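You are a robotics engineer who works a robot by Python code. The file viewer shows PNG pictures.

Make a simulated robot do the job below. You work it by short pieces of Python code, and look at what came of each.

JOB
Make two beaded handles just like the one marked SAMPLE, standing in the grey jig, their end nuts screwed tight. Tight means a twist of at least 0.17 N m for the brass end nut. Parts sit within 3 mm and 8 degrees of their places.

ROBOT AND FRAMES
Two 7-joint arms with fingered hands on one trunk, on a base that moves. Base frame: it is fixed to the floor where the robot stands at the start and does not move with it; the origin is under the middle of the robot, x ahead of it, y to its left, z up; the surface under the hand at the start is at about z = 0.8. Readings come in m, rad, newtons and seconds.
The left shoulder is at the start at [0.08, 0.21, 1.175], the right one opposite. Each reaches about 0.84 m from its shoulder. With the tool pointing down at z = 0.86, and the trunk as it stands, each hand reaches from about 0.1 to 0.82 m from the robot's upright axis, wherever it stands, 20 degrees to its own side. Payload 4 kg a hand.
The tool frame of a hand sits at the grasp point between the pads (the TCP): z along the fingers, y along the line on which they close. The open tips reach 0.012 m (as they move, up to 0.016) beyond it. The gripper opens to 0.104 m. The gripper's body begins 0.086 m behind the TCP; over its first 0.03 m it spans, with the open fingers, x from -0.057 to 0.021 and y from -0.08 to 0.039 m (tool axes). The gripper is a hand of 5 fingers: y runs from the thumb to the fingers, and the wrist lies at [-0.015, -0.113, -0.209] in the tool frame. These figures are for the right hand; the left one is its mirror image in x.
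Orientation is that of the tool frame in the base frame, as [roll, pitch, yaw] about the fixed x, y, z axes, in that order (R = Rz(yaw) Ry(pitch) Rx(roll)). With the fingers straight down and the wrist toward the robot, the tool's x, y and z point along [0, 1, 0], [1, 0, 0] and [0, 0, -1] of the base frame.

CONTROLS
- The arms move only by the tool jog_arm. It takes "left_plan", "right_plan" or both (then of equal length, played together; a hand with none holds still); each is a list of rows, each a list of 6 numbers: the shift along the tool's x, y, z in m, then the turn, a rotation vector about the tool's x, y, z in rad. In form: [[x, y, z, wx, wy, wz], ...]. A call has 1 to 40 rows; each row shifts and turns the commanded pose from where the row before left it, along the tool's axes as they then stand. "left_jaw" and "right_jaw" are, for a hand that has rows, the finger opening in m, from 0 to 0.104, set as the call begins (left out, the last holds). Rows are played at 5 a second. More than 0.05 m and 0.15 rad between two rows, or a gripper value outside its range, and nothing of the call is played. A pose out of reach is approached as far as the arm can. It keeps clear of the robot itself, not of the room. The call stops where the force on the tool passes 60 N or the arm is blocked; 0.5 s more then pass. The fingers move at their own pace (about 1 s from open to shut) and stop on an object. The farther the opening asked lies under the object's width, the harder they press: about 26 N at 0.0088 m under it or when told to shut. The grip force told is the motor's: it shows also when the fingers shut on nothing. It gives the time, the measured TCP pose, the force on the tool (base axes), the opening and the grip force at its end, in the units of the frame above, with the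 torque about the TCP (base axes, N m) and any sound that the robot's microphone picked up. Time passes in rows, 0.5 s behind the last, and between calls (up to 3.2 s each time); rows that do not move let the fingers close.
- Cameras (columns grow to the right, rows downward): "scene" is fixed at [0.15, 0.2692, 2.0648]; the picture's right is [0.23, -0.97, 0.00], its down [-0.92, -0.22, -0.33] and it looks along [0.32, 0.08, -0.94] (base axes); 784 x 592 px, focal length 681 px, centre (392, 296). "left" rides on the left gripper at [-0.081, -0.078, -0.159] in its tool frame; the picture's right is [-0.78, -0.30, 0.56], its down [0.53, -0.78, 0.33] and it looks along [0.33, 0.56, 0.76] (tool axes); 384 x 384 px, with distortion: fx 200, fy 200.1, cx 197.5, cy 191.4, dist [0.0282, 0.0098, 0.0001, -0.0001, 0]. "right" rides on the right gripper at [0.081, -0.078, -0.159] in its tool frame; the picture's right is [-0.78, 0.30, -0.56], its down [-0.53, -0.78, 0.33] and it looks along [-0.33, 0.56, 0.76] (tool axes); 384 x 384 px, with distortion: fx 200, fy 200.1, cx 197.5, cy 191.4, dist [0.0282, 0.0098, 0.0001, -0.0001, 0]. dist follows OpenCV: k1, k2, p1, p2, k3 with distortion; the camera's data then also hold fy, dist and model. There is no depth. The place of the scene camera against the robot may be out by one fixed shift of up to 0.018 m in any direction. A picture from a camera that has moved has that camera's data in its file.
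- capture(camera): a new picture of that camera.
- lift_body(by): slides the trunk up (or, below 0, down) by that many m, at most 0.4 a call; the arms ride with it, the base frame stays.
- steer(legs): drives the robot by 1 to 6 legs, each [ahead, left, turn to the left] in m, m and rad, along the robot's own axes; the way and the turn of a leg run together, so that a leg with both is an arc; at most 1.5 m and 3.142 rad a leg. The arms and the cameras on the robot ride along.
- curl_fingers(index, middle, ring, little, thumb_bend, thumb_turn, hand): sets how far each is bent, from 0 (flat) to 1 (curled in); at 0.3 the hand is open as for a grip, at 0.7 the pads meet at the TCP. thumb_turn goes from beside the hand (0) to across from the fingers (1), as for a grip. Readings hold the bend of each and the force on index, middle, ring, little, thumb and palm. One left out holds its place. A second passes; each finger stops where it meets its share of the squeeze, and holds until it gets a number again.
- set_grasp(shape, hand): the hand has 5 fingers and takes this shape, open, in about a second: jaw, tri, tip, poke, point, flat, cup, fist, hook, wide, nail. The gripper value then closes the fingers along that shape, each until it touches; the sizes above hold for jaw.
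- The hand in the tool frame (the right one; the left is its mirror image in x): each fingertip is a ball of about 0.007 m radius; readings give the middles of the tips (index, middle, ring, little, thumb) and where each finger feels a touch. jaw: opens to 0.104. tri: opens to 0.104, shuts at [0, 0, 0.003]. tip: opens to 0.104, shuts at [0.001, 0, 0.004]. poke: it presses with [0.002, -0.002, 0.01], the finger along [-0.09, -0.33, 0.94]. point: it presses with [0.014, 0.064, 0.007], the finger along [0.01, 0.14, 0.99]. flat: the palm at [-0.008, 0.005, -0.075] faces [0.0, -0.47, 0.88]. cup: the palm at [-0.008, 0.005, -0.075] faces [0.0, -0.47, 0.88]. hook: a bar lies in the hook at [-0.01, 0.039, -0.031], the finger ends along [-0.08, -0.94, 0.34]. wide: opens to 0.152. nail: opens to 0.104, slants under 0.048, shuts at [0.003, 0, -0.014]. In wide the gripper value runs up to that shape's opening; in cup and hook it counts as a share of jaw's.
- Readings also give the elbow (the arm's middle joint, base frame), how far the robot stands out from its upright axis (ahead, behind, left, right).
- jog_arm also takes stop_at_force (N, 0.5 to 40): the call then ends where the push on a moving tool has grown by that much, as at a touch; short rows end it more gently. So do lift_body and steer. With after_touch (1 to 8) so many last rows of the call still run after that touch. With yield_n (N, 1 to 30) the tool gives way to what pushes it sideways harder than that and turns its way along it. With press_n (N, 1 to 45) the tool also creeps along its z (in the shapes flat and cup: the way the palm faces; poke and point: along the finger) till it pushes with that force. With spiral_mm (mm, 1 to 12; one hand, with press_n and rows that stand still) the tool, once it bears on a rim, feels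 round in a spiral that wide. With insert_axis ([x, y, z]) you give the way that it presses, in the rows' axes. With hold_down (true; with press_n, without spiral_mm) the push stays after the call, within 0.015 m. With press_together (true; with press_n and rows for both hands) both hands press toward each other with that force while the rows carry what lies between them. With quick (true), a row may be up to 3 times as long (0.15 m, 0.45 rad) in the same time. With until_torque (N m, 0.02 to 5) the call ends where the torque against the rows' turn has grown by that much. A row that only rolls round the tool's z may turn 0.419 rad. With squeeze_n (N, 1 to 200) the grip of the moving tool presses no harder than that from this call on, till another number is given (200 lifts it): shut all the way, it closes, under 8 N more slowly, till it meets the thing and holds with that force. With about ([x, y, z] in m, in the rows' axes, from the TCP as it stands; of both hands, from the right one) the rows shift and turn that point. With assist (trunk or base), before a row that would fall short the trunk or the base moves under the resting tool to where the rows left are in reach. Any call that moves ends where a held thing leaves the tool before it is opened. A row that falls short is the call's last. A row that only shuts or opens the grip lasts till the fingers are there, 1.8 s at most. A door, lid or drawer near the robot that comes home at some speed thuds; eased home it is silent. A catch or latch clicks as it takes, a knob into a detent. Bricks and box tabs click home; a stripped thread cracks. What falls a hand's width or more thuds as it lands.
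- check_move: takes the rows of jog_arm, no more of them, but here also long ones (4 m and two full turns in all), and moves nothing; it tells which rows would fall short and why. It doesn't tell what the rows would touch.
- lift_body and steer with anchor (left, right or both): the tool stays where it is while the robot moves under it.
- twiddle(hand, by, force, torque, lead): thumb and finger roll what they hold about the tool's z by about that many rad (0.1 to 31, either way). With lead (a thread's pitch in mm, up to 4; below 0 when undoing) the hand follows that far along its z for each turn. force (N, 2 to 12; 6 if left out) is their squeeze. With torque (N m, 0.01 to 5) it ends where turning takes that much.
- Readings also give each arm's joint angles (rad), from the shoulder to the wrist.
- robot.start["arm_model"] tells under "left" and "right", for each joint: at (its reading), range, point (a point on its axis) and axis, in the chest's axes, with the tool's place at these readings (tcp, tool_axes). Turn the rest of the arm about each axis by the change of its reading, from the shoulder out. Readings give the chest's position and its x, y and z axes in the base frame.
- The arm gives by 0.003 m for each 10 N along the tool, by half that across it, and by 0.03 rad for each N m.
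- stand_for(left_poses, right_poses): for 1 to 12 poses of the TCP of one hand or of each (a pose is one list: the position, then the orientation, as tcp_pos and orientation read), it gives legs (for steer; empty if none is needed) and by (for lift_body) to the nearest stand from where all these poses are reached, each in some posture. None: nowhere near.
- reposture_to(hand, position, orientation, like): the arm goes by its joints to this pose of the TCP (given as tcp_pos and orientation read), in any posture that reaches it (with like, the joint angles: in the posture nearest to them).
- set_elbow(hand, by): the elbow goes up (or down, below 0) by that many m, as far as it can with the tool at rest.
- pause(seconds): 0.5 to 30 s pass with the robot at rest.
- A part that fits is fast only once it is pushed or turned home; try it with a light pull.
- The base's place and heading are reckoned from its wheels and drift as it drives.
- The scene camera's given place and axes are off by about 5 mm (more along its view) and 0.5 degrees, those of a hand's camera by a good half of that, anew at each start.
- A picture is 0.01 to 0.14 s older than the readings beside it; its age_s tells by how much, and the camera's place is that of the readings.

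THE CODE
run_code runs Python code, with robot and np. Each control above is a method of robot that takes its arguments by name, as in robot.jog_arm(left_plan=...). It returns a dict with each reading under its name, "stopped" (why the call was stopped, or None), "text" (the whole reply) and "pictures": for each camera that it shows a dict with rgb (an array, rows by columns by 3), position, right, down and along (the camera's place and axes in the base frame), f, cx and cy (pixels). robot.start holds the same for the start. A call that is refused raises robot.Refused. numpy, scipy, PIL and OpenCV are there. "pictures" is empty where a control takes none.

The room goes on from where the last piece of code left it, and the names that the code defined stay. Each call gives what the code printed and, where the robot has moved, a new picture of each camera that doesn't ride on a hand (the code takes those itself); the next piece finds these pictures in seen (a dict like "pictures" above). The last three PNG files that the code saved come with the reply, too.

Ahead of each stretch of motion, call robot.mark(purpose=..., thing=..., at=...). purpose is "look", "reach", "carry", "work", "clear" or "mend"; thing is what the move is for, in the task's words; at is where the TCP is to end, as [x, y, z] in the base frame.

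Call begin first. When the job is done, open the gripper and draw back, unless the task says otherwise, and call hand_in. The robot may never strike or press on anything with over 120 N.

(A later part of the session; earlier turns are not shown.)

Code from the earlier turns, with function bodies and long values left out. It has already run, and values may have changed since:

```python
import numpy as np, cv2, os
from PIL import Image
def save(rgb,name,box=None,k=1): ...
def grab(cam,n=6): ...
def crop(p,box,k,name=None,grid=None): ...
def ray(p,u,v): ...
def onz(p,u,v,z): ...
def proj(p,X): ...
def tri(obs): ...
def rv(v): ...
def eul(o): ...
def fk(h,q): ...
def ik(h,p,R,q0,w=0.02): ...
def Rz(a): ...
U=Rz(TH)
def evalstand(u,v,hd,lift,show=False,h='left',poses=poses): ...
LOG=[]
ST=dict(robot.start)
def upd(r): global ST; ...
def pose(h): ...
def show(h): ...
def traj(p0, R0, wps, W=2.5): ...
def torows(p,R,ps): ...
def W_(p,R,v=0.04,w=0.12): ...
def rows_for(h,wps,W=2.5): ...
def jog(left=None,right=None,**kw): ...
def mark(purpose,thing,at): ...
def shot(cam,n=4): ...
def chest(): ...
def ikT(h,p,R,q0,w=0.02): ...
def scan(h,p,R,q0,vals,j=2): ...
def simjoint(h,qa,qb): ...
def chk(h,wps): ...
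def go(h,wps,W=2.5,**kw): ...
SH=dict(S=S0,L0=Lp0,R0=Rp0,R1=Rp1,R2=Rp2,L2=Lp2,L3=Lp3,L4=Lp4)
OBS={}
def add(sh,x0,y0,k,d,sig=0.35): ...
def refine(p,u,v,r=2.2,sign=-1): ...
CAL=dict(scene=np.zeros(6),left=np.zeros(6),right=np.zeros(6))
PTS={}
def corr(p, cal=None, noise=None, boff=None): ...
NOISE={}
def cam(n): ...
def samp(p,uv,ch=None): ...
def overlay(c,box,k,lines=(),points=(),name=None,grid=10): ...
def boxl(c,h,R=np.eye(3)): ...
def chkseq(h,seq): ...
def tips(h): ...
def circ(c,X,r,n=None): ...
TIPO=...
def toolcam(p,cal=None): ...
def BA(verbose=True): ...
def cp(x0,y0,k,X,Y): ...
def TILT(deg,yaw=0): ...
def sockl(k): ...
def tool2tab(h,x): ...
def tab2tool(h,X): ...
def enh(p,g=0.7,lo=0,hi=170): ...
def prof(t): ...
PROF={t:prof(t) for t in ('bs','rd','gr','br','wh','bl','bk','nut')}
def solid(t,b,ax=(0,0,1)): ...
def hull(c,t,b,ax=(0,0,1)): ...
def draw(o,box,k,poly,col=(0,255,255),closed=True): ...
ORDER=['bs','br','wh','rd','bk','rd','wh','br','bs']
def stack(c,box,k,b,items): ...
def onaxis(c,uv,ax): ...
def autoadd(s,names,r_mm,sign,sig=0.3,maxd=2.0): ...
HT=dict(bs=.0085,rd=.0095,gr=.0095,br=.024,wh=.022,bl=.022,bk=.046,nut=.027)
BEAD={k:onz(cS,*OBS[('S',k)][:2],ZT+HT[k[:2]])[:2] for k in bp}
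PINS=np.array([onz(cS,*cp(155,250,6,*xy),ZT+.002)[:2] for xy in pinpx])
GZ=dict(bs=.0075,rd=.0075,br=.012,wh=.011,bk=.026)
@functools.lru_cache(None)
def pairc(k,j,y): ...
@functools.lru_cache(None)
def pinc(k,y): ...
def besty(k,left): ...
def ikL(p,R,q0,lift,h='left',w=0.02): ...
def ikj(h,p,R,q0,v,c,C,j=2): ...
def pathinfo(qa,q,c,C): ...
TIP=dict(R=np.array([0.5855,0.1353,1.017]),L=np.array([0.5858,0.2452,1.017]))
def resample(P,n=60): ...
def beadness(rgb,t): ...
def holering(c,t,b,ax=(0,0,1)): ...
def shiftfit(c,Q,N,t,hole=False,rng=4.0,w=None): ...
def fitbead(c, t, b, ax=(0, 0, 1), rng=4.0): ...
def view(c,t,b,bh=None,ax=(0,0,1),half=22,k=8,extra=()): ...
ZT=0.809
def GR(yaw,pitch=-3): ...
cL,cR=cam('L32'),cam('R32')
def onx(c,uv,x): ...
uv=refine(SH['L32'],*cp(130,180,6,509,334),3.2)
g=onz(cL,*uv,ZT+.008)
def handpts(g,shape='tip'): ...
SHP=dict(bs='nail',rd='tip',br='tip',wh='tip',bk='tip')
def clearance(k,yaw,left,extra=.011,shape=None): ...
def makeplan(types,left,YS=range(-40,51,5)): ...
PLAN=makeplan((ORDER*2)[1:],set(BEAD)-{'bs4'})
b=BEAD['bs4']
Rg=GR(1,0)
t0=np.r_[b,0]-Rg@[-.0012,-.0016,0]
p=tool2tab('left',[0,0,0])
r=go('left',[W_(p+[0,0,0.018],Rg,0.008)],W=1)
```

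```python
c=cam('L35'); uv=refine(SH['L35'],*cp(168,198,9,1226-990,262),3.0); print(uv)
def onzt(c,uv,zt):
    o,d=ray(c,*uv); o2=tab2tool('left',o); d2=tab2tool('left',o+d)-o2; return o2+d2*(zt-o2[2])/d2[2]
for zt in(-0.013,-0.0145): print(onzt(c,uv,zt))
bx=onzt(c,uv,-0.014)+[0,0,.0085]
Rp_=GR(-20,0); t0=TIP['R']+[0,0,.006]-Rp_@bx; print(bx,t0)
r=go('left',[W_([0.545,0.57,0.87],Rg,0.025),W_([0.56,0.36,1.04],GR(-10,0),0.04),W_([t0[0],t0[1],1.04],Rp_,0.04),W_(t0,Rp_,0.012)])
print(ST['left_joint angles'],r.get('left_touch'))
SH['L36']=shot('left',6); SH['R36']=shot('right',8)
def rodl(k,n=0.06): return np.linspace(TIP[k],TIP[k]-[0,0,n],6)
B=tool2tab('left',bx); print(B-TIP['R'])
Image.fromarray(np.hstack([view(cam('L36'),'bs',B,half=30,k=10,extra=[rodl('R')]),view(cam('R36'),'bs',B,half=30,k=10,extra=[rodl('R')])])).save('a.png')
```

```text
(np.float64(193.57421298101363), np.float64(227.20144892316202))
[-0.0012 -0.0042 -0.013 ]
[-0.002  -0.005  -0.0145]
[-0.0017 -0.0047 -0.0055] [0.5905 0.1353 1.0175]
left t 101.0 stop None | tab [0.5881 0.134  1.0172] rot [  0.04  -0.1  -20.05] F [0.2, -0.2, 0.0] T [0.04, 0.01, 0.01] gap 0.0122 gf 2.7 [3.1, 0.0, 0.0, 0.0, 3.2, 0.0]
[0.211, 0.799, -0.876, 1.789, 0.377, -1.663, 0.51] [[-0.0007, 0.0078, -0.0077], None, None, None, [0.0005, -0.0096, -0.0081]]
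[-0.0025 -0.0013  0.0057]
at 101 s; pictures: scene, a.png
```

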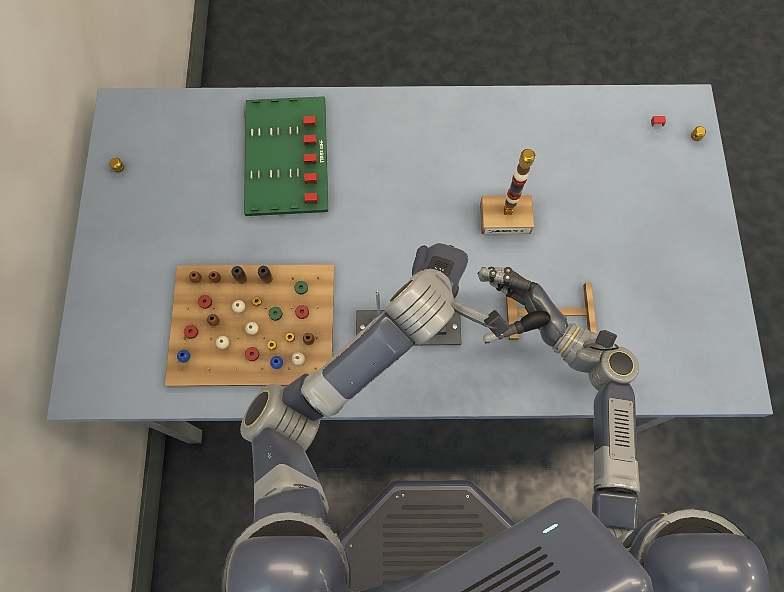

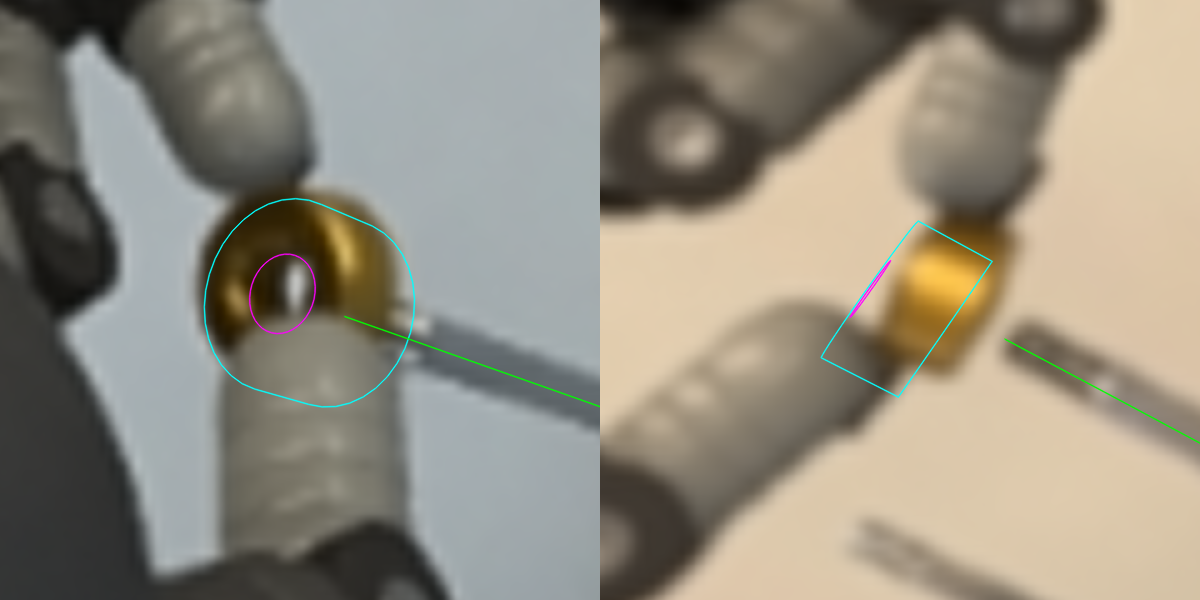

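```python
from scipy.optimize import minimize
def edge_sc(c,Q,N,t):
    a=samp(c,Q-0.9*N); b=samp(c,Q+0.9*N)
    return (np.sqrt(np.linalg.norm(a-b,axis=-1)+1)*beadness(samp(c,Q-1.6*N),t)*(1-0.8*beadness(samp(c,Q+1.6*N),t))).mean()
def hole_sc(c,Q,N):
    a=samp(c,Q-0.8*N).sum(-1); b=samp(c,Q+0.8*N).sum(-1); return np.clip((b-a)/(a+b+30),0,None).mean()
def axof(x): return np.array([x[3],x[4],1.])/np.sqrt(1+x[3]**2+x[4]**2)
def fit2(cL,cR,t,B0,wh=5.0,tilt0=(0,0)):
    h=PROF[t][-1,0]; M=np.array(B0,float)+[0,0,h/2]
    dl,_=shiftfit(cL,*resample(hull(cL,t,B0)),t,rng=4); dr,_=shiftfit(cR,*resample(hull(cR,t,B0)),t,rng=5)
    M,e=tri([(cL,*(proj(cL,M)[0]+dl)),(cR,*(proj(cR,M)[0]+dr))])
    # x: middle of the bead (mm), tilt (0.05 rad), one free picture shift for the right view (px)
    def parts(x):
        ax=axof(np.r_[0,0,0,x[3:5]*0.05]); return M+x[:3]*1e-3-ax*h/2,ax
    def f(x):
        B,ax=parts(x); s=edge_sc(cL,*resample(hull(cL,t,B,ax)),t); Q,N=resample(hull(cR,t,B,ax)); s+=edge_sc(cR,Q+x[5]*dn,N,t)
        if t!='nut': s+=wh*hole_sc(cL,*resample(holering(cL,t,B,ax),30))
        return -s+0.01*(x[3]**2+x[4]**2)+0.05*x[5]**2
    dn=proj(cR,M+[0,0,.001])[0]-proj(cR,M)[0]; dn/=np.linalg.norm(dn)
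    best=None
    for st in ([0,0],[2,0],[-2,0],[0,2],[0,-2]):
        x0=np.r_[0,0,0,np.array(st)+np.array(tilt0)/0.05,0]; r=minimize(f,x0,method='Nelder-Mead',options=dict(initial_simplex=np.vstack([x0,x0+np.eye(6)*0.8]),xatol=0.03,fatol=0.002,maxfev=500))
        if best is None or r.fun<best.fun: best=r
    B,ax=parts(best.x); return B,ax,best.x[5]*dn,-best.fun
def rodoff(c,T,z0,z1,rng=4):
    X=np.array(T)-np.linspace(z0,z1,24)[:,None]*[0,0,1]; Q=proj(c,X); d=Q[-1]-Q[0]; n=np.array([-d[1],d[0]])/np.linalg.norm(d)
    side=np.cross([0,0,1],X[0]-c['position']); side/=np.linalg.norm(side); w=np.abs((proj(c,X+0.003*side)-Q)@n)[:,None]
    S=np.arange(-rng,rng+.01,0.1); sc=[]
    for s in S:
        P=Q+s*n; g=lambda k:samp(c,P+k*n).sum(-1)
        sc.append(np.median(np.sqrt(np.abs(g(w+.9)-g(w-.9)))+np.sqrt(np.abs(g(-w-.9)-g(-w+.9)))))
    sc=np.convolve(sc,np.ones(5)/5,'same'); s=S[np.argmax(sc)]; return Q[0]+s*n,Q[-1]+s*n,s
def fitrod(cL,cR,k,zl=(0.016,0.05),zr=(0.012,0.04)):
    A=[];b=[];ss=[]
    for c,zz in((cL,zl),(cR,zr)):
        p0,p1,s=rodoff(c,TIP[k],*zz); o,d=ray(c,*((p0+p1)/2)); n=np.array([-d[1],d[0]]); n/=np.linalg.norm(n); A.append(n); b.append(n@o[:2]); ss.append(round(s,1))
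    xy=np.linalg.solve(np.array(A),np.array(b)); return np.r_[xy,TIP[k][2]],ss
def look(t,k,B0,name='a.png',half=28,K=9,**kw):
    global cL,cR
    cL,cR=corr(shot('left',4)),corr(shot('right',6))
    B,ax,dr,sc=fit2(cL,cR,t,B0); T,ss=fitrod(cL,cR,k,**kw); L=np.linspace(T,T-[0,0,.05],6)
    print('foot-tip mm',np.round((B-T)*1000,1),'tilt deg',np.round(np.degrees(ax[:2]),1),'tool',np.round(tab2tool('left',B)*1000,1),'rod',np.round((T-TIP[k])*1000,1),ss,'dr',np.round(dr,1),'sc',round(sc,1))
    if name: Image.fromarray(np.hstack([view(c,t,B,None,ax,half,K,[L]) for c in(cL,cR)])).save(name)
    return B,ax,T
B,ax,T=look('bs','R',B+[.003,0,-.0035])
```

```text
foot-tip mm [ 1.5 -0.9  2.4] tilt deg [-4.8  5.4] tool [ 0.2 -0.6 -2.2] rod [0.6 0.1 0. ] [np.float64(-0.2), np.float64(-0.5)] dr [-0.8 -0.4] sc 14.5
at 101 s; pictures: a.png
```

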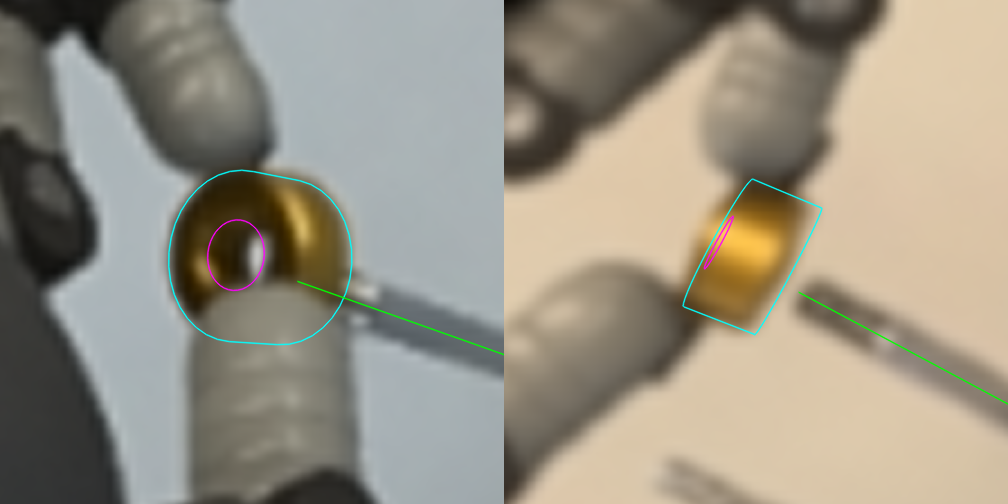

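```python
def thread_rows(B,ax,T,down,gain=0.8,v=0.003,h='left',pre=0.0):
    p,R=pose(h); pt=U.T@p; Rt=U.T@R
    w=np.cross(ax,[0,0,1.])*gain
    if np.linalg.norm(w)<np.radians(1.5): w=np.zeros(3)
    Q=rv(w); p1=np.r_[T[:2],B[2]-pre]+Q@(pt-B); R1=Q@Rt
    ps=[(U@p1,U@R1),(U@p1,U@R1)]
    n=int(np.ceil(down/v-1e-9)); ps+=[(U@(p1-[0,0,down*(i+1)/n]),U@R1) for i in range(n)]
    return torows(p,R,ps)
mark('work','brass bead onto the right rod',[*T[:2],1.005])
r=jog(left=thread_rows(B,ax,T,0.0065,v=0.002)); print(r.get('left_touch'))
B1=np.r_[T[:2],B[2]-0.0065]
B,ax,T=look('bs','R',B1,zr=(0.014,0.04))
```

```text
left t 102.6 stop None | tab [0.5877 0.1349 1.0119] rot [  3.85   4.2  -20.14] F [-0.6, -0.7, -0.2] T [-0.03, 0.01, -0.01] gap 0.0119 gf 2.8 [3.9, 0.1, 0.0, 0.1, 4.1, 0.0]
[[-0.0012, 0.0082, -0.0084], None, None, None, [-0.0005, -0.0095, -0.008]]
foot-tip mm [ 0.4 -0.2 -3.3] tilt deg [ 1.3 -0.1] tool [-1.1 -1.2 -1.8] rod [ 0.4 -1.   0. ] [np.float64(-1.0), np.float64(-0.6)] dr [-0.4 -0.2] sc 14.2
at 103 s; pictures: scene, a.png
```

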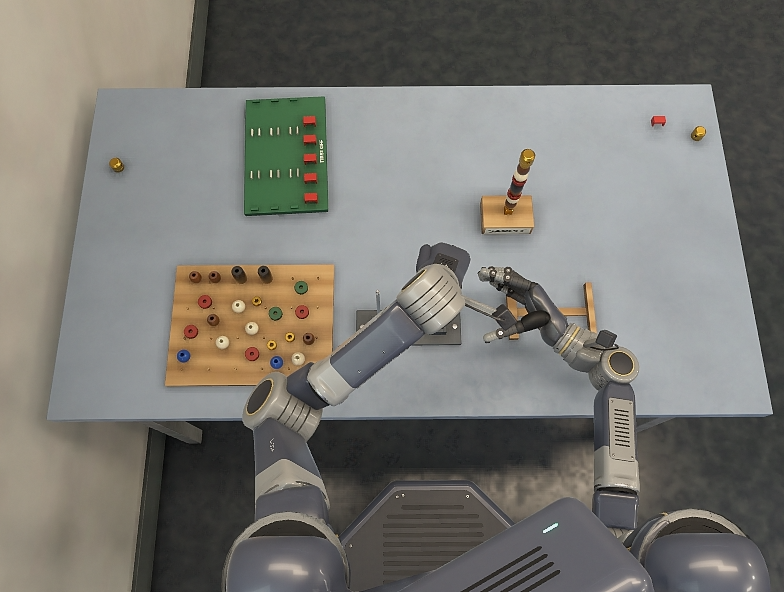

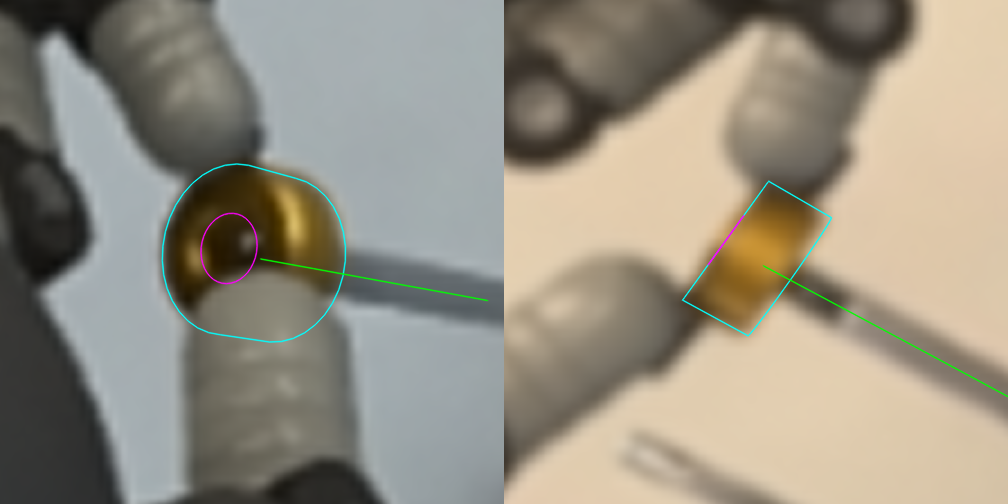

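```python
p,R=pose('left'); d=R.T@np.array([0,0,-0.011/3])
r=jog(left=[[*map(float,d),0,0,0]]*3)
B,ax,T=look('bs','R',B-[0,0,.011],zr=(0.025,0.05),zl=(0.03,0.06))
assert B[2]-T[2]<-0.011 and np.hypot(*(B-T)[:2])<0.002
mark('clear','brass bead on the right rod',tool2tab('left',[0,0,0]))
r=upd(robot.set_grasp(shape='tip',hand='left')); print([l for l in r['text'].split('\n') if 'sound' in l or 'heard' in l or 'microphone' in l], r['text'].split('\n')[-1])
SH['L37']=shot('left',4); SH['R37']=shot('right',4)
Image.fromarray(np.hstack([crop(SH['L37'],(170,180,330,310),4,None),crop(SH['R37'],(80,180,240,310),4,None)])).save('b.png')
```

```text
left t 103.5 stop None | tab [0.5865 0.1362 0.9998] rot [  3.85   4.2  -20.02] F [0.9, -0.3, -0.9] T [-0.03, 0.01, 0.0] gap 0.0119 gf 2.9 [3.3, 0.0, 0.1, 0.1, 3.5, 0.1]
foot-tip mm [  0.3  -0.3 -14.7] tilt deg [0.7 3.9] tool [-0.7  0.2 -2.6] rod [0.8 0.3 0. ] [np.float64(-0.2), np.float64(-0.6)] dr [-0.1 -0.1] sc 10.8
['heard: thud'] heard: thud
at 106 s; pictures: scene, a.png, b.png
```

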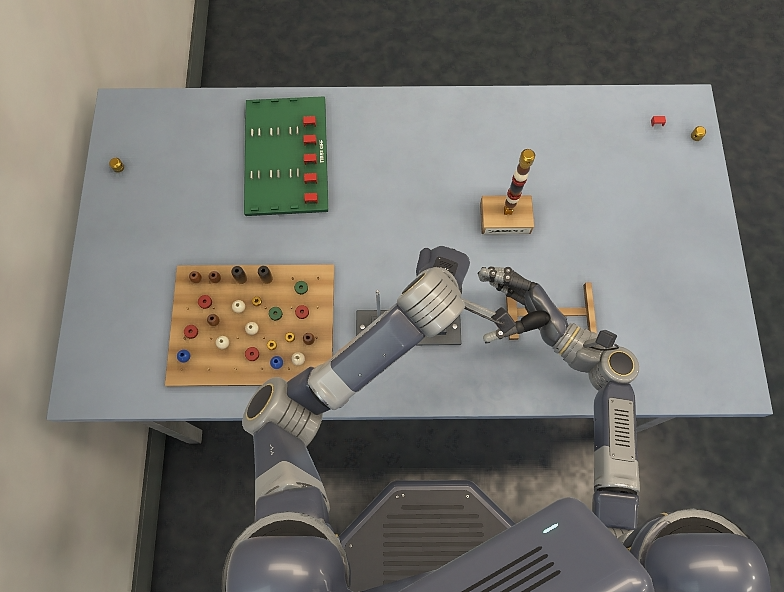

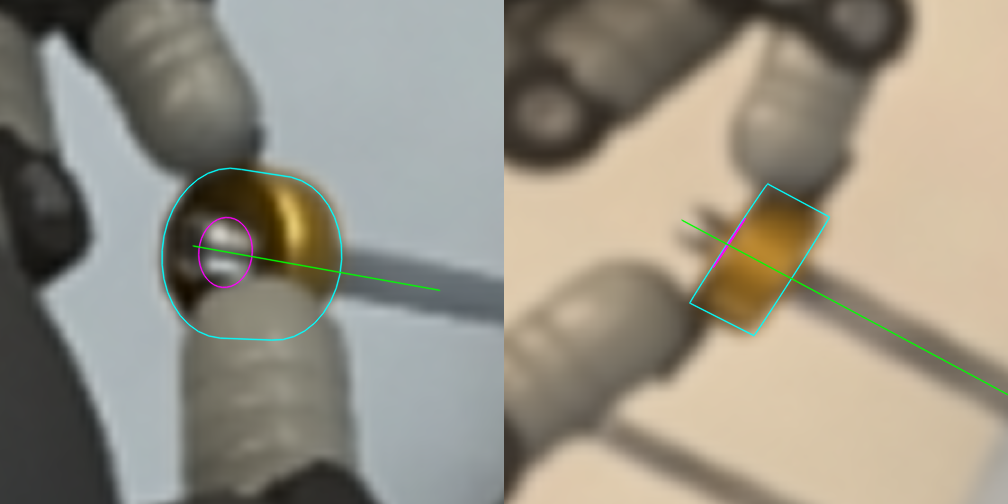

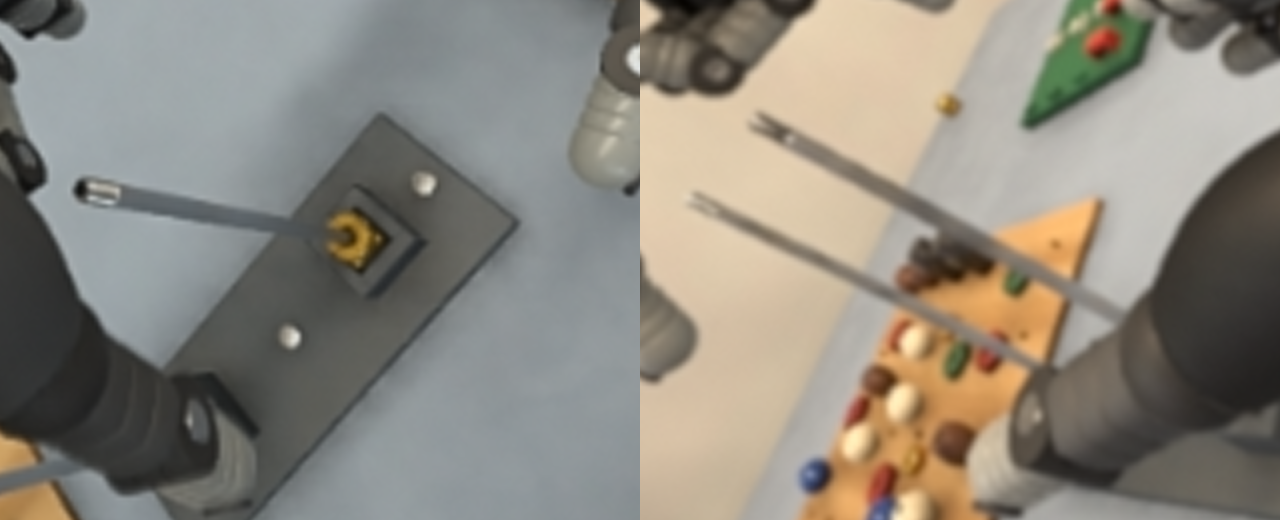

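```python
ZT=0.8095; HT['bs']=.0085
LEFT=set(BEAD)-{'bs4'}; STACK=dict(R=['bs'],L=[])
TIP['R'][:2]=[0.586,0.1352]; TIP['L'][:2]=[0.5862,0.2452]
OFF=dict(tip=np.array([-.0003,-.001,.0033]),nail=np.array([-.0016,-.0012,-.014]))
PITCH=dict(tip=-3,nail=0)
def pathclear(ps,shape,g,held=None,skip=(),h='left',onrod=None):
    H=handpts(g,shape).copy(); H[:,:3]+=([0,0,.003] if shape=='tip' else [-.0012,-.0016,-.014])
    H=np.vstack([H,[[-.081,-.078,-.165,.03],[-.04,-.095,-.16,.015],[.015,-.113,-.209,.055],[.015,-.02,-.1,.045],[.015,-.07,-.15,.045]]])
    if held is not None: H=np.vstack([H,held])
    if h=='right': H[:,0]*=-1
    best=(1,None); p0,R0=pose(h); P=[(p0,R0)]+list(ps)
    for i in range(len(P)-1):
        for t in (0.25,.5,.75,1):
            p=P[i][0]*(1-t)+P[i+1][0]*t; X=(H[:,:3]@P[i+(t>=.5)][1].T+p)@U
            obs=[(k,TIP[k][:2],.003,TIP[k][2]) for k in 'LR' if k!=onrod]+[('stack'+k,TIP[k][:2],.013,0.834+sum(HT[t] for t in STACK[k])) for k in 'LR' if k!=onrod]+[(k,BEAD[k],PROF[k[:2]][:,1].max(),ZT+HT[k[:2]]) for k in LEFT if k not in skip]
            for k,c_,r_,zt in obs:
                m=(np.hypot(np.clip(np.hypot(*(X[:,:2]-c_).T)-r_,0,None),np.clip(X[:,2]-zt,0,None))-H[:,3]).min()
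                if m<best[0]: best=(round(float(m),4),k)
    return best
def graspTCP(k,b,yaw):
    t=k[:2]; sh=SHP[t]; R=GR(yaw,PITCH[sh]); return np.r_[b[:2],ZT+GZ[t]]-R@OFF[sh],R
def opening(t): return float(2*PROF[t][:,1].max()+0.011)
def approach(k,yaw,pre=0,frm='R'):
    global CUR
    t=k[:2]; sh=SHP[t]; p,R=pose('left'); pt=U.T@p; Rt=U.T@R; g,Rg=graspTCP(k,BEAD[k],yaw); zc=1.043
    hov=g+[0,0,HT[t]-GZ[t]+0.014]
    mid=np.array([0.586+(g[0]-0.586)*0.3,min(0.345,g[1]-0.04),zc-0.003])
    wp=[W_([pt[0],pt[1],zc],Rt,0.02),W_(mid,GR(-20+(yaw+20)*0.4,0),0.042),W_(hov+[0,0,0.035],Rg,0.042),W_(hov,Rg,0.016)]
    ps=traj(p,R,wp); cl=pathclear(ps,sh,opening(t),onrod=frm); print('clear',cl,'rows',len(ps)); assert cl[0]>0.002
    rows=[[0.]*6]*pre+torows(p,R,ps)
    tx=robot.check_move(left_plan=rows)['text'].split('\n')[0]; assert tx.startswith('every'),tx
    if pre: mark('clear',t+' bead on the rod',wp[0][0]@U)
    mark('reach',NAME[t],g)
    r=jog(left=rows,left_jaw=opening(t)); print(ST['left_joint angles'],[l for l in r['text'].split('\n') if l.startswith('heard')])
    return locate(k,yaw)
def locate(k,yaw):
    global CUR,cH
    t=k[:2]; cH=corr(shot('left',4)); a,bh=fitbead(cH,t,[*BEAD[k],ZT]) if t!='bs' else fitbead(cH,t,[*BEAD[k],ZT],rng=0.5)
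    print(k,'sil',np.round((a[:2]-BEAD[k])*1000,1),'hole',np.round((bh[:2]-BEAD[k])*1000,1))
    Image.fromarray(view(cH,t,a,bh,half=40,k=5)).save('h.png'); CUR=dict(k=k,yaw=yaw,sil=a,hole=bh); return a,bh
NAME=dict(bs='brass bead',br='brown bead',wh='white bead',rd='red bead',bk='black bead')
a,bh=approach('br2',20)
```

```text
clear (0.0095, 'br2') rows 19
left t 112.0 stop None | tab [0.6854 0.5643 0.8504] rot [ 0.3  -2.73 19.77] F [-0.7, -0.4, 0.1] T [-0.02, 0.0, -0.01] gap 0.0298 gf 0.0 [0.0, 0.0, 0.1, 0.0, 0.1, 0.0]
[0.848, 0.642, -0.639, 1.141, 0.311, -0.983, 0.093] []
br2 sil [ 1.3 -3.2] hole [ 0.5 -4. ]
at 112 s; pictures: scene, h.png
```

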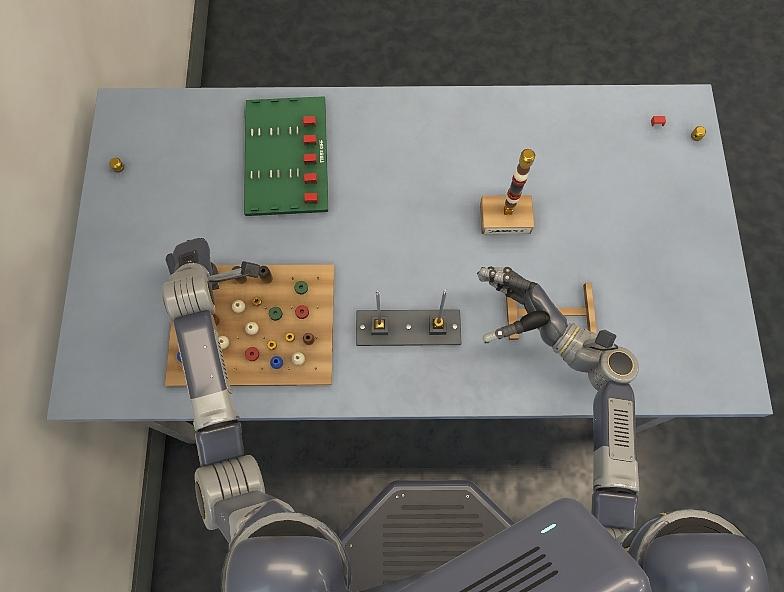

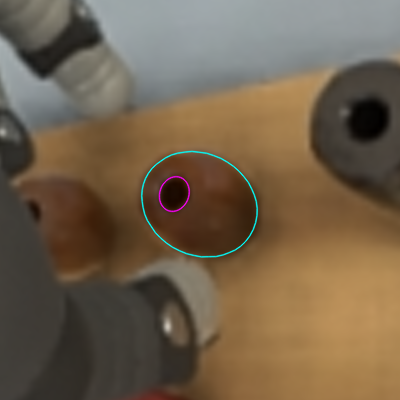

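```python
a,bh=locate('br2',20); print(cH['position'],cH['age_s'])
for k in ('bk1','bk2','wh1','bs1','rd1','gr2'):
    t=k[:2] if k[:2]!='gr' else 'rd'; uv=proj(cH,[*BEAD[k],ZT])[0]
    a_,b_=fitbead(cH,t,[*BEAD[k],ZT],rng=5); print(k,np.round(uv),np.round((a_[:2]-BEAD[k])*1000,1),np.round((b_[:2]-BEAD[k])*1000,1))
box=(130,130,384,384); o=crop(cH,box,3.2)
for k in LEFT: draw(o,box,3.2,hull(cH,k[:2],[*BEAD[k],ZT]))
for t in tips('left')[[0,4]]: draw(o,box,3.2,proj(cH,circ(cH,t,.0065)),(255,0,255))
Image.fromarray(o).save('a.png')
```

```text
br2 sil [ 1.2 -3.2] hole [ 0.5 -4. ]
[0.6314 0.4587 1.0033] 0.029
bk1 [263. 230.] [ 0.3 -2.9] [-0.1 -3.3]
bk2 [322. 223.] [ 0.6 -2.4] [ 0.  -2.9]
wh1 [273. 303.] [ 1.3 -2.6] [ 1.3 -3. ]
bs1 [314. 286.] [ 0.7 -2.3] [ 0.6 -2.6]
rd1 [204. 286.] [ 1.  -4.2] [ 1.1 -4.8]
gr2 [396. 332.] [0.3 0.4] [-1.7  2.5]
at 112 s; pictures: h.png, a.png
```

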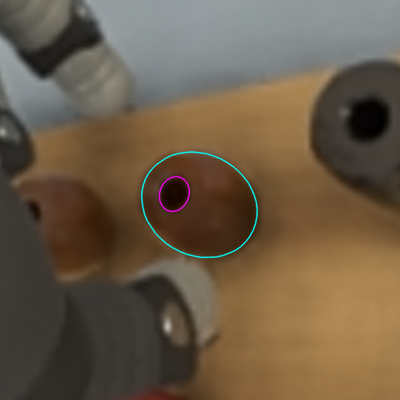

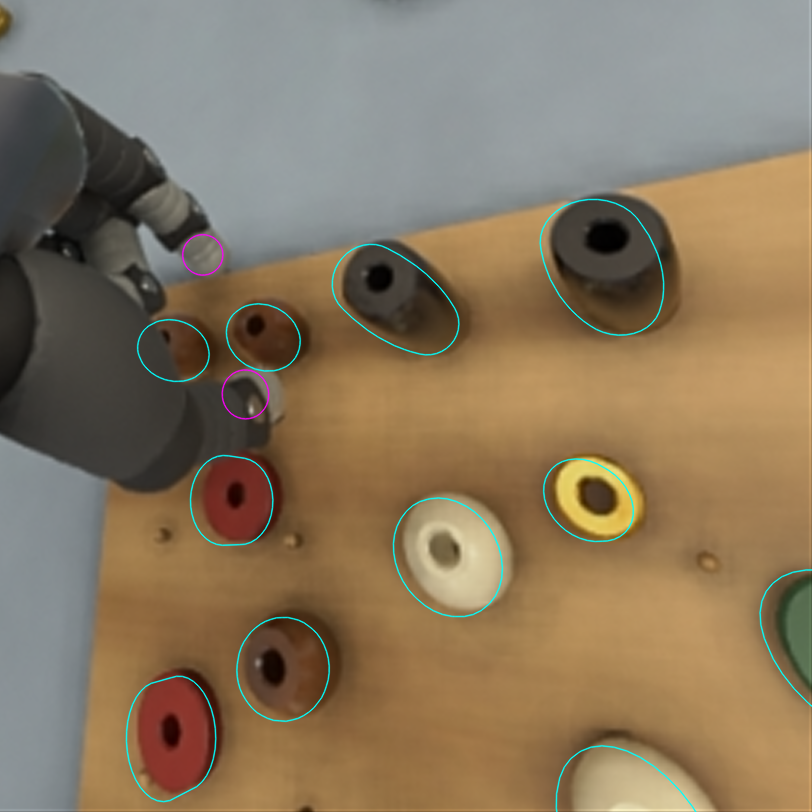

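```python
pN=shot('left',6)
for nm,p_ in (('L26',SH['L26']),('L29',SH['L29']),('L36',SH['L36']),('L37',SH['L37']),('now',pN)):
    t,R=p_['tcp']; print(nm,R.T@(np.array(p_['position'])-t),R.T@np.array(p_['along']),p_['cx'],p_['cy'],p_['f'])
print(ST['left_fingertips'],LOG[-1].keys()==LOG[-2].keys())
Image.fromarray(np.hstack([crop(p_,(100,140,230,290),4,None,10) for p_ in(SH['L26'],SH['L29'],pN)])).save('a.png')
```

```text
L26 [-0.0818 -0.0796 -0.1598] [0.3354 0.5563 0.7603] 197.5 191.4 200.0
L29 [-0.0817 -0.0799 -0.1587] [0.3343 0.5551 0.7617] 197.5 191.4 200.0
L36 [-0.0804 -0.0771 -0.1594] [0.3338 0.5562 0.761 ] 197.5 191.4 200.0
L37 [-0.0814 -0.0771 -0.1612] [0.3331 0.5565 0.7612] 197.5 191.4 200.0
now [-0.0828 -0.0779 -0.1578] [0.3325 0.5556 0.7622] 197.5 191.4 200.0
[[-0.0002, 0.0235, 0.0048], [0.0079, -0.0038, -0.0474], [0.0252, -0.0073, -0.0555], [0.0361, -0.0085, -0.0624], [0.0004, -0.0238, 0.0032]] False
at 112 s; pictures: a.png
```

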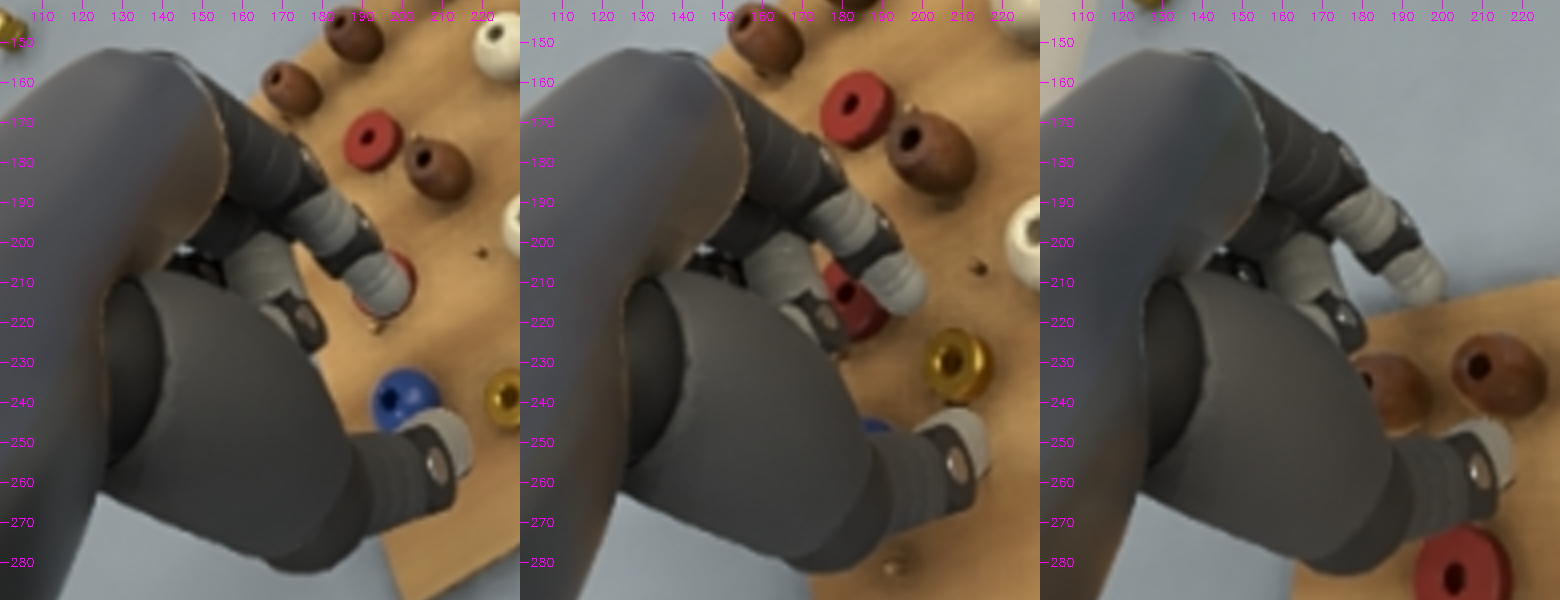

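```python
TM={}
for h in('left','right'):
    ps=[p_ for p_ in SH.values() if p_.get('hand')==h]
    pos=np.array([p_['tcp'][1].T@(np.array(p_['position'])-p_['tcp'][0]) for p_ in ps]); A=np.mean([p_['tcp'][1].T@np.array([p_['right'],p_['down'],p_['along']]).T for p_ in ps],0); u_,s_,v_=np.linalg.svd(A)
    TM[h]=(pos.mean(0),u_@v_); print(h,len(ps),pos.mean(0),pos.std(0))
def rigid(p,w=1.0):
    # camera place from the tool reading (w=1), or the mean of both readings (w=.5)
    q=dict(p); t,R=p['tcp']; o,A=TM[p['hand']]; A=R@A
    q.update(position=w*(t+R@o)+(1-w)*np.array(p['position']),**{n:w*A[:,i]+(1-w)*np.array(p[n]) for i,n in enumerate(('right','down','along'))}); return q
RAW=dict(SH)
for s in list(SH):
    if 'hand' in SH[s]: SH[s]=rigid(SH[s],0.5)
SH['L5t']=rigid(RAW['L5']); SH['R2t']=rigid(RAW['R2'])
def toolcam(p,cal=None):
    c=corr(rigid(p),cal); t,R=p['tcp']; M=R.T@U; q=dict(c)
    q.update(position=M@c['position']-R.T@t,right=M@c['right'],down=M@c['down'],along=M@c['along']); return q
TIPO=TIPO[:2]+[('left',np.array([0.0,0.0212,0.0043]),(196.3,212.3)),('left',np.array([0.0,0.0235,0.0044]),(195.3,210.2)),('left',np.array([-0.0022,0.0207,-0.0138]),(187.0,204.8)),('left',np.array([0,-0.022,0.0027]),(209.6,250.6))]
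for s in('L26','L29'):
    c=cam(s)
    for k in('rd4','wh3','wh2','wh1','br3','bs3','br2','rd1'):
        t=k[:2]; X=np.r_[BEAD[k],ZT+HT[t]]; uv=proj(c,X)[0]
        if not(15<uv[0]<365 and 15<uv[1]<365): continue
        d,sc=shiftfit(c,*resample(holering(c,t,[*BEAD[k],ZT]),30),t,True,rng=3)
        if sc>0.12: OBS[(s,k)]=(*(uv+d),0.35)
NOISE.clear(); BA(False); print({k:np.round(v*1000,1) for k,v in CAL.items()})
tc=toolcam(SH['L5']); print([np.round(proj(tc,X)[0]-uv,1) for h,X,uv in TIPO])
print({k:np.round(np.r_[(PTS[k][:2]-BEAD[k]),PTS[k][2]-HT[k[:2]]-0.8]*1000,1).tolist() for k in BEAD if k in PTS and k!='bs4'}); print(PTS['tipR'],PTS['tipL'])
```

```text
left 37 [-0.0813 -0.0782 -0.1595] [0.0009 0.0009 0.0007]
right 19 [ 0.0801 -0.0788 -0.159 ] [0.0012 0.0013 0.0006]
{'scene': array([ 1.8, -9.6, 12.1, -4.3,  3.4,  9.6]), 'left': array([-0.5,  1.2,  1.6,  4.6,  3.7, -7.1]), 'right': array([-0.6,  0.6,  4.2,  0. , -2.1,  2.7])}
[array([0.5, 0.2]), array([0.2, 0.1]), array([-0.4, -0.9]), array([ 0. , -0.7]), array([0.3, 0.8]), array([-0.8,  0.4])]
{'br2': [1.6, -0.5, 8.8], 'bk1': [2.2, 0.4, 7.1], 'bk2': [1.9, -0.1, 7.9], 'gr1': [2.2, -0.4, 6.7], 'rd1': [2.0, -0.8, 8.2], 'wh1': [1.7, -0.1, 8.9], 'bs1': [2.3, 0.1, 6.6], 'gr2': [2.5, 0.2, 5.8], 'rd2': [1.8, -0.0, 8.5], 'br3': [1.4, -0.6, 9.6], 'wh2': [1.4, -0.5, 9.8], 'rd3': [1.6, -0.5, 9.4], 'wh3': [1.4, -0.4, 10.0], 'bs2': [1.7, -0.3, 8.2], 'bs3': [1.9, -0.1, 8.9], 'br4': [2.1, 0.1, 8.3], 'rd4': [1.4, -0.3, 8.5], 'bl1': [1.4, -0.7, 9.9], 'bl2': [2.6, 0.3, 6.9], 'wh4': [1.7, 0.2, 8.8]}
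[0.5865 0.1356 1.0171] [0.5871 0.2453 1.016 ]
at 112 s; pictures: none, as the robot has not moved
```

```python
cS=cam('S')
for k in BEAD:
    if k!='bs4': BEAD[k]=onz(cS,*OBS[('S',k)][:2],ZT+HT[k[:2]])[:2]
TIP['R'][:]=[0.5863,0.1354,1.017]; TIP['L'][:]=[0.5867,0.2453,1.017]
def live(h,n=4): return corr(rigid(shot(h,n),1.0 if h=='left' else 0.5))
def locate(k,yaw):
    global CUR,cH
    t=k[:2]; cH=live('left'); b=np.r_[BEAD[k],ZT]
    if t=='bs':
        d,sc=shiftfit(cH,*resample(holering(cH,t,b),30),t,True,rng=5); m=b+[0,0,HT[t]]; a=bh=onz(cH,*(proj(cH,m)[0]+d),m[2])-[0,0,HT[t]]
    else: a,bh=fitbead(cH,t,b,rng=5)
    s1=edge_sc(cH,*resample(hull(cH,t,a)),t); s2=hole_sc(cH,*resample(holering(cH,t,bh),30))
    print(k,'sil',np.round((a[:2]-BEAD[k])*1000,1),'hole',np.round((bh[:2]-BEAD[k])*1000,1),'scores %.1f %.2f'%(s1,s2))
    Image.fromarray(view(cH,t,a,bh,half=40,k=5)).save('h.png'); CUR=dict(k=k,yaw=yaw,b=(a+bh)/2,ok=np.linalg.norm(a-bh)<0.0025 and s2>0.1 and s1>2.5); return a,bh
def look(t,k,B0,name='a.png',half=28,K=8,**kw):
    global cL,cR
    cL,cR=live('left'),live('right',6)
    B,ax,dr,sc=fit2(cL,cR,t,B0); T,ss=fitrod(cL,cR,k,**kw); L=np.linspace(T,T-[0,0,.05],6)
    print('foot-tip mm',np.round((B-T)*1000,1),'tilt deg',np.round(np.degrees(ax[:2]),1),'tool',np.round(tab2tool('left',B)*1000,1),'rod',np.round((T-TIP[k])*1000,1),'dr',np.round(dr,1),'sc',round(sc,1))
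    if name: Image.fromarray(np.hstack([view(c,t,B,None,ax,half,K,[L]) for c in(cL,cR)])).save(name)
    return B,ax,T
SQ=dict(br=7,wh=6,bk=8,rd=7,bs=5)
def pick():
    k=CUR['k']; t=k[:2]; assert CUR['ok']; g,Rg=graspTCP(k,CUR['b'],CUR['yaw']); mark('reach',NAME[t],g)
    z0=tool2tab('left',[0,0,0])[2]
    if t in('bs','rd'):
        zs=g[2]+(0.0045 if t=='bs' else 0.002)
        go('left',[W_([g[0],g[1],z0-0.008],Rg,0.008),W_([g[0],g[1],zs],Rg,0.01)],W=1.5)
        if t=='bs': jog(left=[[0.]*6]*3,press_n=3)
        r=jog(left=[[0.]*6]*3,left_jaw=0.0,squeeze_n=SQ[t],press_n=3)
    else:
        go('left',[W_([g[0],g[1],z0-0.008],Rg,0.008),W_(g,Rg,0.01)],W=1.5)
        r=jog(left=[[0.]*6],left_jaw=0.0,squeeze_n=SQ[t])
    print('touch',[x for x in (r.get('left_touch') or []) if x])
    f=r['left_finger forces']; w=2*PROF[t][:,1].max()
    CUR['foot']=tab2tool('left',CUR['b']); CUR['R']=Rg
    assert f[0]>2 and f[4]>2 and w-0.007<r['left_finger_gap']<w+0.002,'grip'
    tp=np.array(r['left_fingertips'])[[0,4]]; CUR['foot'][1]+=(tp[:,1].mean()+0.0004)-(OFF[SHP[t]][1])
    return r
def rodz(rod):
    free=TIP[rod][2]-0.834-sum(HT[t] for t in STACK[rod]); return free
def carry(rod,gap=0.006,yawp=-20):
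    k=CUR['k']; t=k[:2]; sh=SHP[t]; p,R=pose('left'); pt=U.T@p; Rt=U.T@R; foot=CUR['foot']
    Rp=GR(yawp,PITCH[sh]); t0=TIP[rod]+[0,0,gap]-Rp@foot; zc=max(1.043,t0[2]+0.012)
    mid=np.array([0.586+(pt[0]-0.586)*0.3,min(0.345,pt[1]-0.04),zc-0.003])
    up=0.055 if t!='bk' else 0.04
    wp=[W_(pt+[0,0,0.012],Rt,0.008),W_(pt+[0,0,up],Rt,0.025),W_(mid,GR(yawp+(CUR['yaw']-yawp)*0.4,PITCH[sh]),0.04),W_([t0[0],t0[1],zc],Rp,0.04 if rod=='R' else 0.03),W_(t0,Rp,0.012)]
    held=np.array([[*(foot-[0,0,z]),r_] for z,r_ in ((.004,.004),(HT[t]/2,min(HT[t]/2,PROF[t][:,1].max())))]+[[*(foot+[dx,dy,-.003]),.003] for dx,dy in 0.01*np.array([[1,0],[-1,0],[0,1],[0,-1]])])
    ps=traj(p,R,wp); cl=pathclear(ps[2:-2],sh,ST['left_finger_gap'],held,skip=(k,)); print('clear',cl,'rows',len(ps)); assert cl[0]>0.002
    mark('carry',NAME[t]+' to the %s rod'%dict(R='right',L='left')[rod],t0)
    r=go('left',wp); LEFT.discard(k); CUR['rod']=rod
    assert r['stopped'] is None
    return relook(tool2tab('left',foot))
def relook(B0,name='a.png'):
    global B,ax,T
    t=CUR['k'][:2]; rod=CUR['rod']; fr=rodz(rod); d=max(0,TIP[rod][2]-B0[2])
    zl=(min(d+(0.022 if t in('rd','wh') else 0.016),fr-0.012),min(d+0.06,fr-0.006)); zr=(min(d+0.008,fr-0.008),min(d+0.04,fr-0.002))
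    B,ax,T=look(t,rod,B0,name,half=34 if t=='bk' else 28,K=7 if t=='bk' else 8,zl=zl,zr=zr); return B,ax,T
locate('br2',20)
pick(); carry('R');
```

```text
br2 sil [0.8 0.8] hole [0.1 0. ] scores 2.5 0.40
Traceback (most recent call last):
  File "code77", line 61, in <module>
    pick(); carry('R');
    ~~~~^^
  File "code77", line 25, in pick
    k=CUR['k']; t=k[:2]; assert CUR['ok']; g,Rg=graspTCP(k,CUR['b'],CUR['yaw']); mark('reach',NAME[t],g)
                                ~~~^^^^^^
AssertionError
at 112 s; pictures: h.png
```

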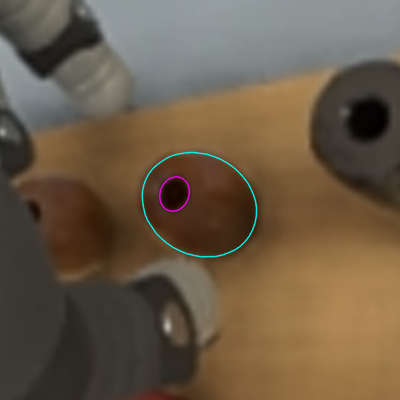

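```python
def locate(k,yaw):
    global CUR,cH
    t=k[:2]; cH=live('left'); b=np.r_[BEAD[k],ZT]
    if t=='bs':
        d,sc=shiftfit(cH,*resample(holering(cH,t,b),30),t,True,rng=5); m=b+[0,0,HT[t]]; a=bh=onz(cH,*(proj(cH,m)[0]+d),m[2])-[0,0,HT[t]]
    else: a,bh=fitbead(cH,t,b,rng=5)
    s1=edge_sc(cH,*resample(hull(cH,t,a)),t); s2=hole_sc(cH,*resample(holering(cH,t,bh),30))
    print(k,'sil',np.round((a[:2]-BEAD[k])*1000,1),'hole',np.round((bh[:2]-BEAD[k])*1000,1),'scores %.1f %.2f'%(s1,s2))
    Image.fromarray(view(cH,t,a,bh,half=36,k=4)).save('h.png'); CUR=dict(k=k,yaw=yaw,b=(a+bh)/2,ok=np.linalg.norm(a-bh)<0.0025 and s2>0.12 and (s1>1.5 or t=='bs') and np.linalg.norm(bh[:2]-BEAD[k])<0.004); return a,bh
CUR['ok']=True
pick(); carry('R');
```

```text
left t 114.1 stop None | tab [0.6907 0.5657 0.8252] rot [ 0.62 -3.14 20.22] F [0.0, 0.5, -0.7] T [0.0, 0.02, 0.0] gap 0.0298 gf 0.1 [0.0, 0.0, 0.0, 0.2, 0.0, 0.0]
left t 115.4 stop None | tab [0.6909 0.5644 0.8241] rot [ 0.57 -3.15 20.34] F [0.3, -0.3, 0.6] T [0.03, 0.01, 0.01] gap 0.0185 gf 6.8 [6.8, 0.0, 0.0, 0.0, 6.9, 0.0]
touch [[-0.0002, 0.0102, 0.0031], [-0.001, -0.0125, 0.0035]]
clear (0.0128, 'R') rows 20
left t 120.3 stop None | tab [0.5864 0.1338 1.0382] rot [ -0.51  -2.87 -19.99] F [0.0, 0.8, -0.6] T [0.01, -0.01, -0.01] gap 0.019 gf 7.4 [6.6, 0.1, 0.1, 0.1, 6.7, 0.1]
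foot-tip mm [-0.2 -3.2  6.8] tilt deg [-3.6  2.1] tool [-0.2  0.5 14.4] rod [1.4 1.  0. ] dr [0.2 0.1] sc 19.0
at 120 s; pictures: scene, a.png
```

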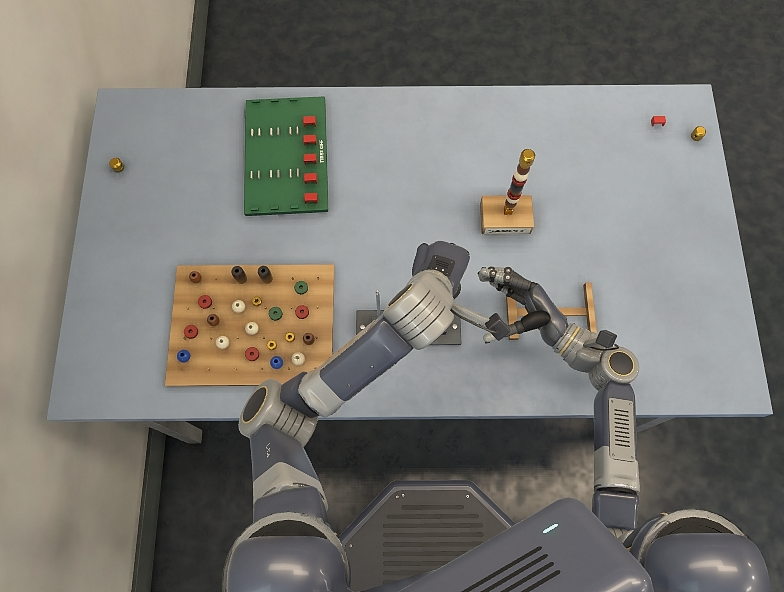

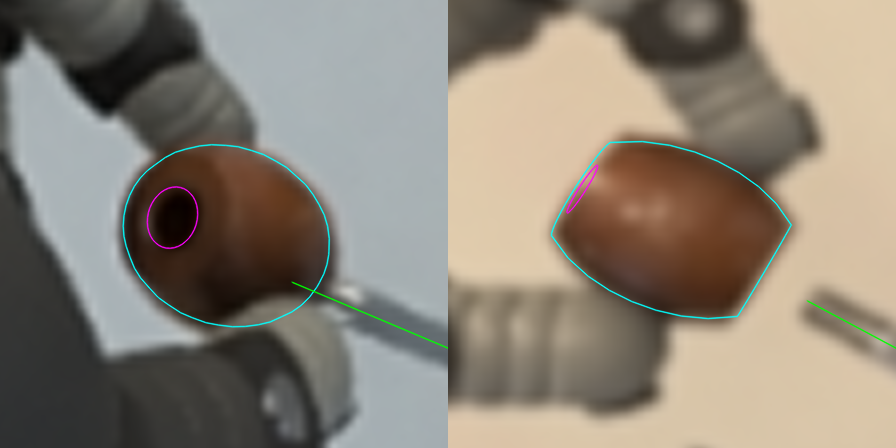

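```python
DEPTH=dict(bs=0.014,rd=0.022,br=0.028,wh=0.027,bk=0.042)
def thread(depth=None,guard=2.5,gain=0.7):
    global B,ax,T
    t=CUR['k'][:2]; rod=CUR['rod']; depth=min(depth or DEPTH[t],rodz(rod)-0.004); down=B[2]-T[2]+depth
    p,R=pose('left'); pt=U.T@p; Rt=U.T@R; w=np.cross(ax,[0,0,1.])*gain
    if np.linalg.norm(w)<np.radians(1.5): w=np.zeros(3)
    Q=rv(w); p1=np.r_[T[:2],B[2]]+Q@(pt-B); R1=Q@Rt; gap=max(0,B[2]-T[2])
    zs=[min(0.001,gap*0.2),max(0,gap-0.003)]; z=zs[-1]
    while z<down-1e-6: z=min(down,z+(0.003 if z<gap+0.004 else 0.005)); zs.append(z)
    mark('work',NAME[t]+' onto the rod',p1-[0,0,down]); Bt=tab2tool('left',B)
    r=jog(left=torows(p,R,[(U@(p1-[0,0,z]),U@R1) for z in zs]),stop_at_force=guard)
    relook(tool2tab('left',Bt),'b.png')
    CUR['on']=(T[2]-B[2]>min(depth-0.004,0.010)) and np.hypot(*(B-T)[:2])<0.0025 and r['stopped'] is None; print('on rod:',CUR['on'])
    return CUR['on']
thread();
```

```text
left t 122.7 stop None | tab [0.5878 0.137  1.0034] rot [  0.44  -0.17 -20.  ] F [0.3, -1.1, -0.3] T [0.0, 0.0, 0.0] gap 0.0188 gf 6.8 [6.0, 0.0, 0.0, 0.1, 6.0, 0.0]
foot-tip mm [ -0.5  -0.3 -27.2] tilt deg [1.5 2.7] tool [-0.9 -0.7 13.6] rod [1.1 1.4 0. ] dr [0.9 0.5] sc 17.4
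on rod: True
at 123 s; pictures: scene, b.png
```

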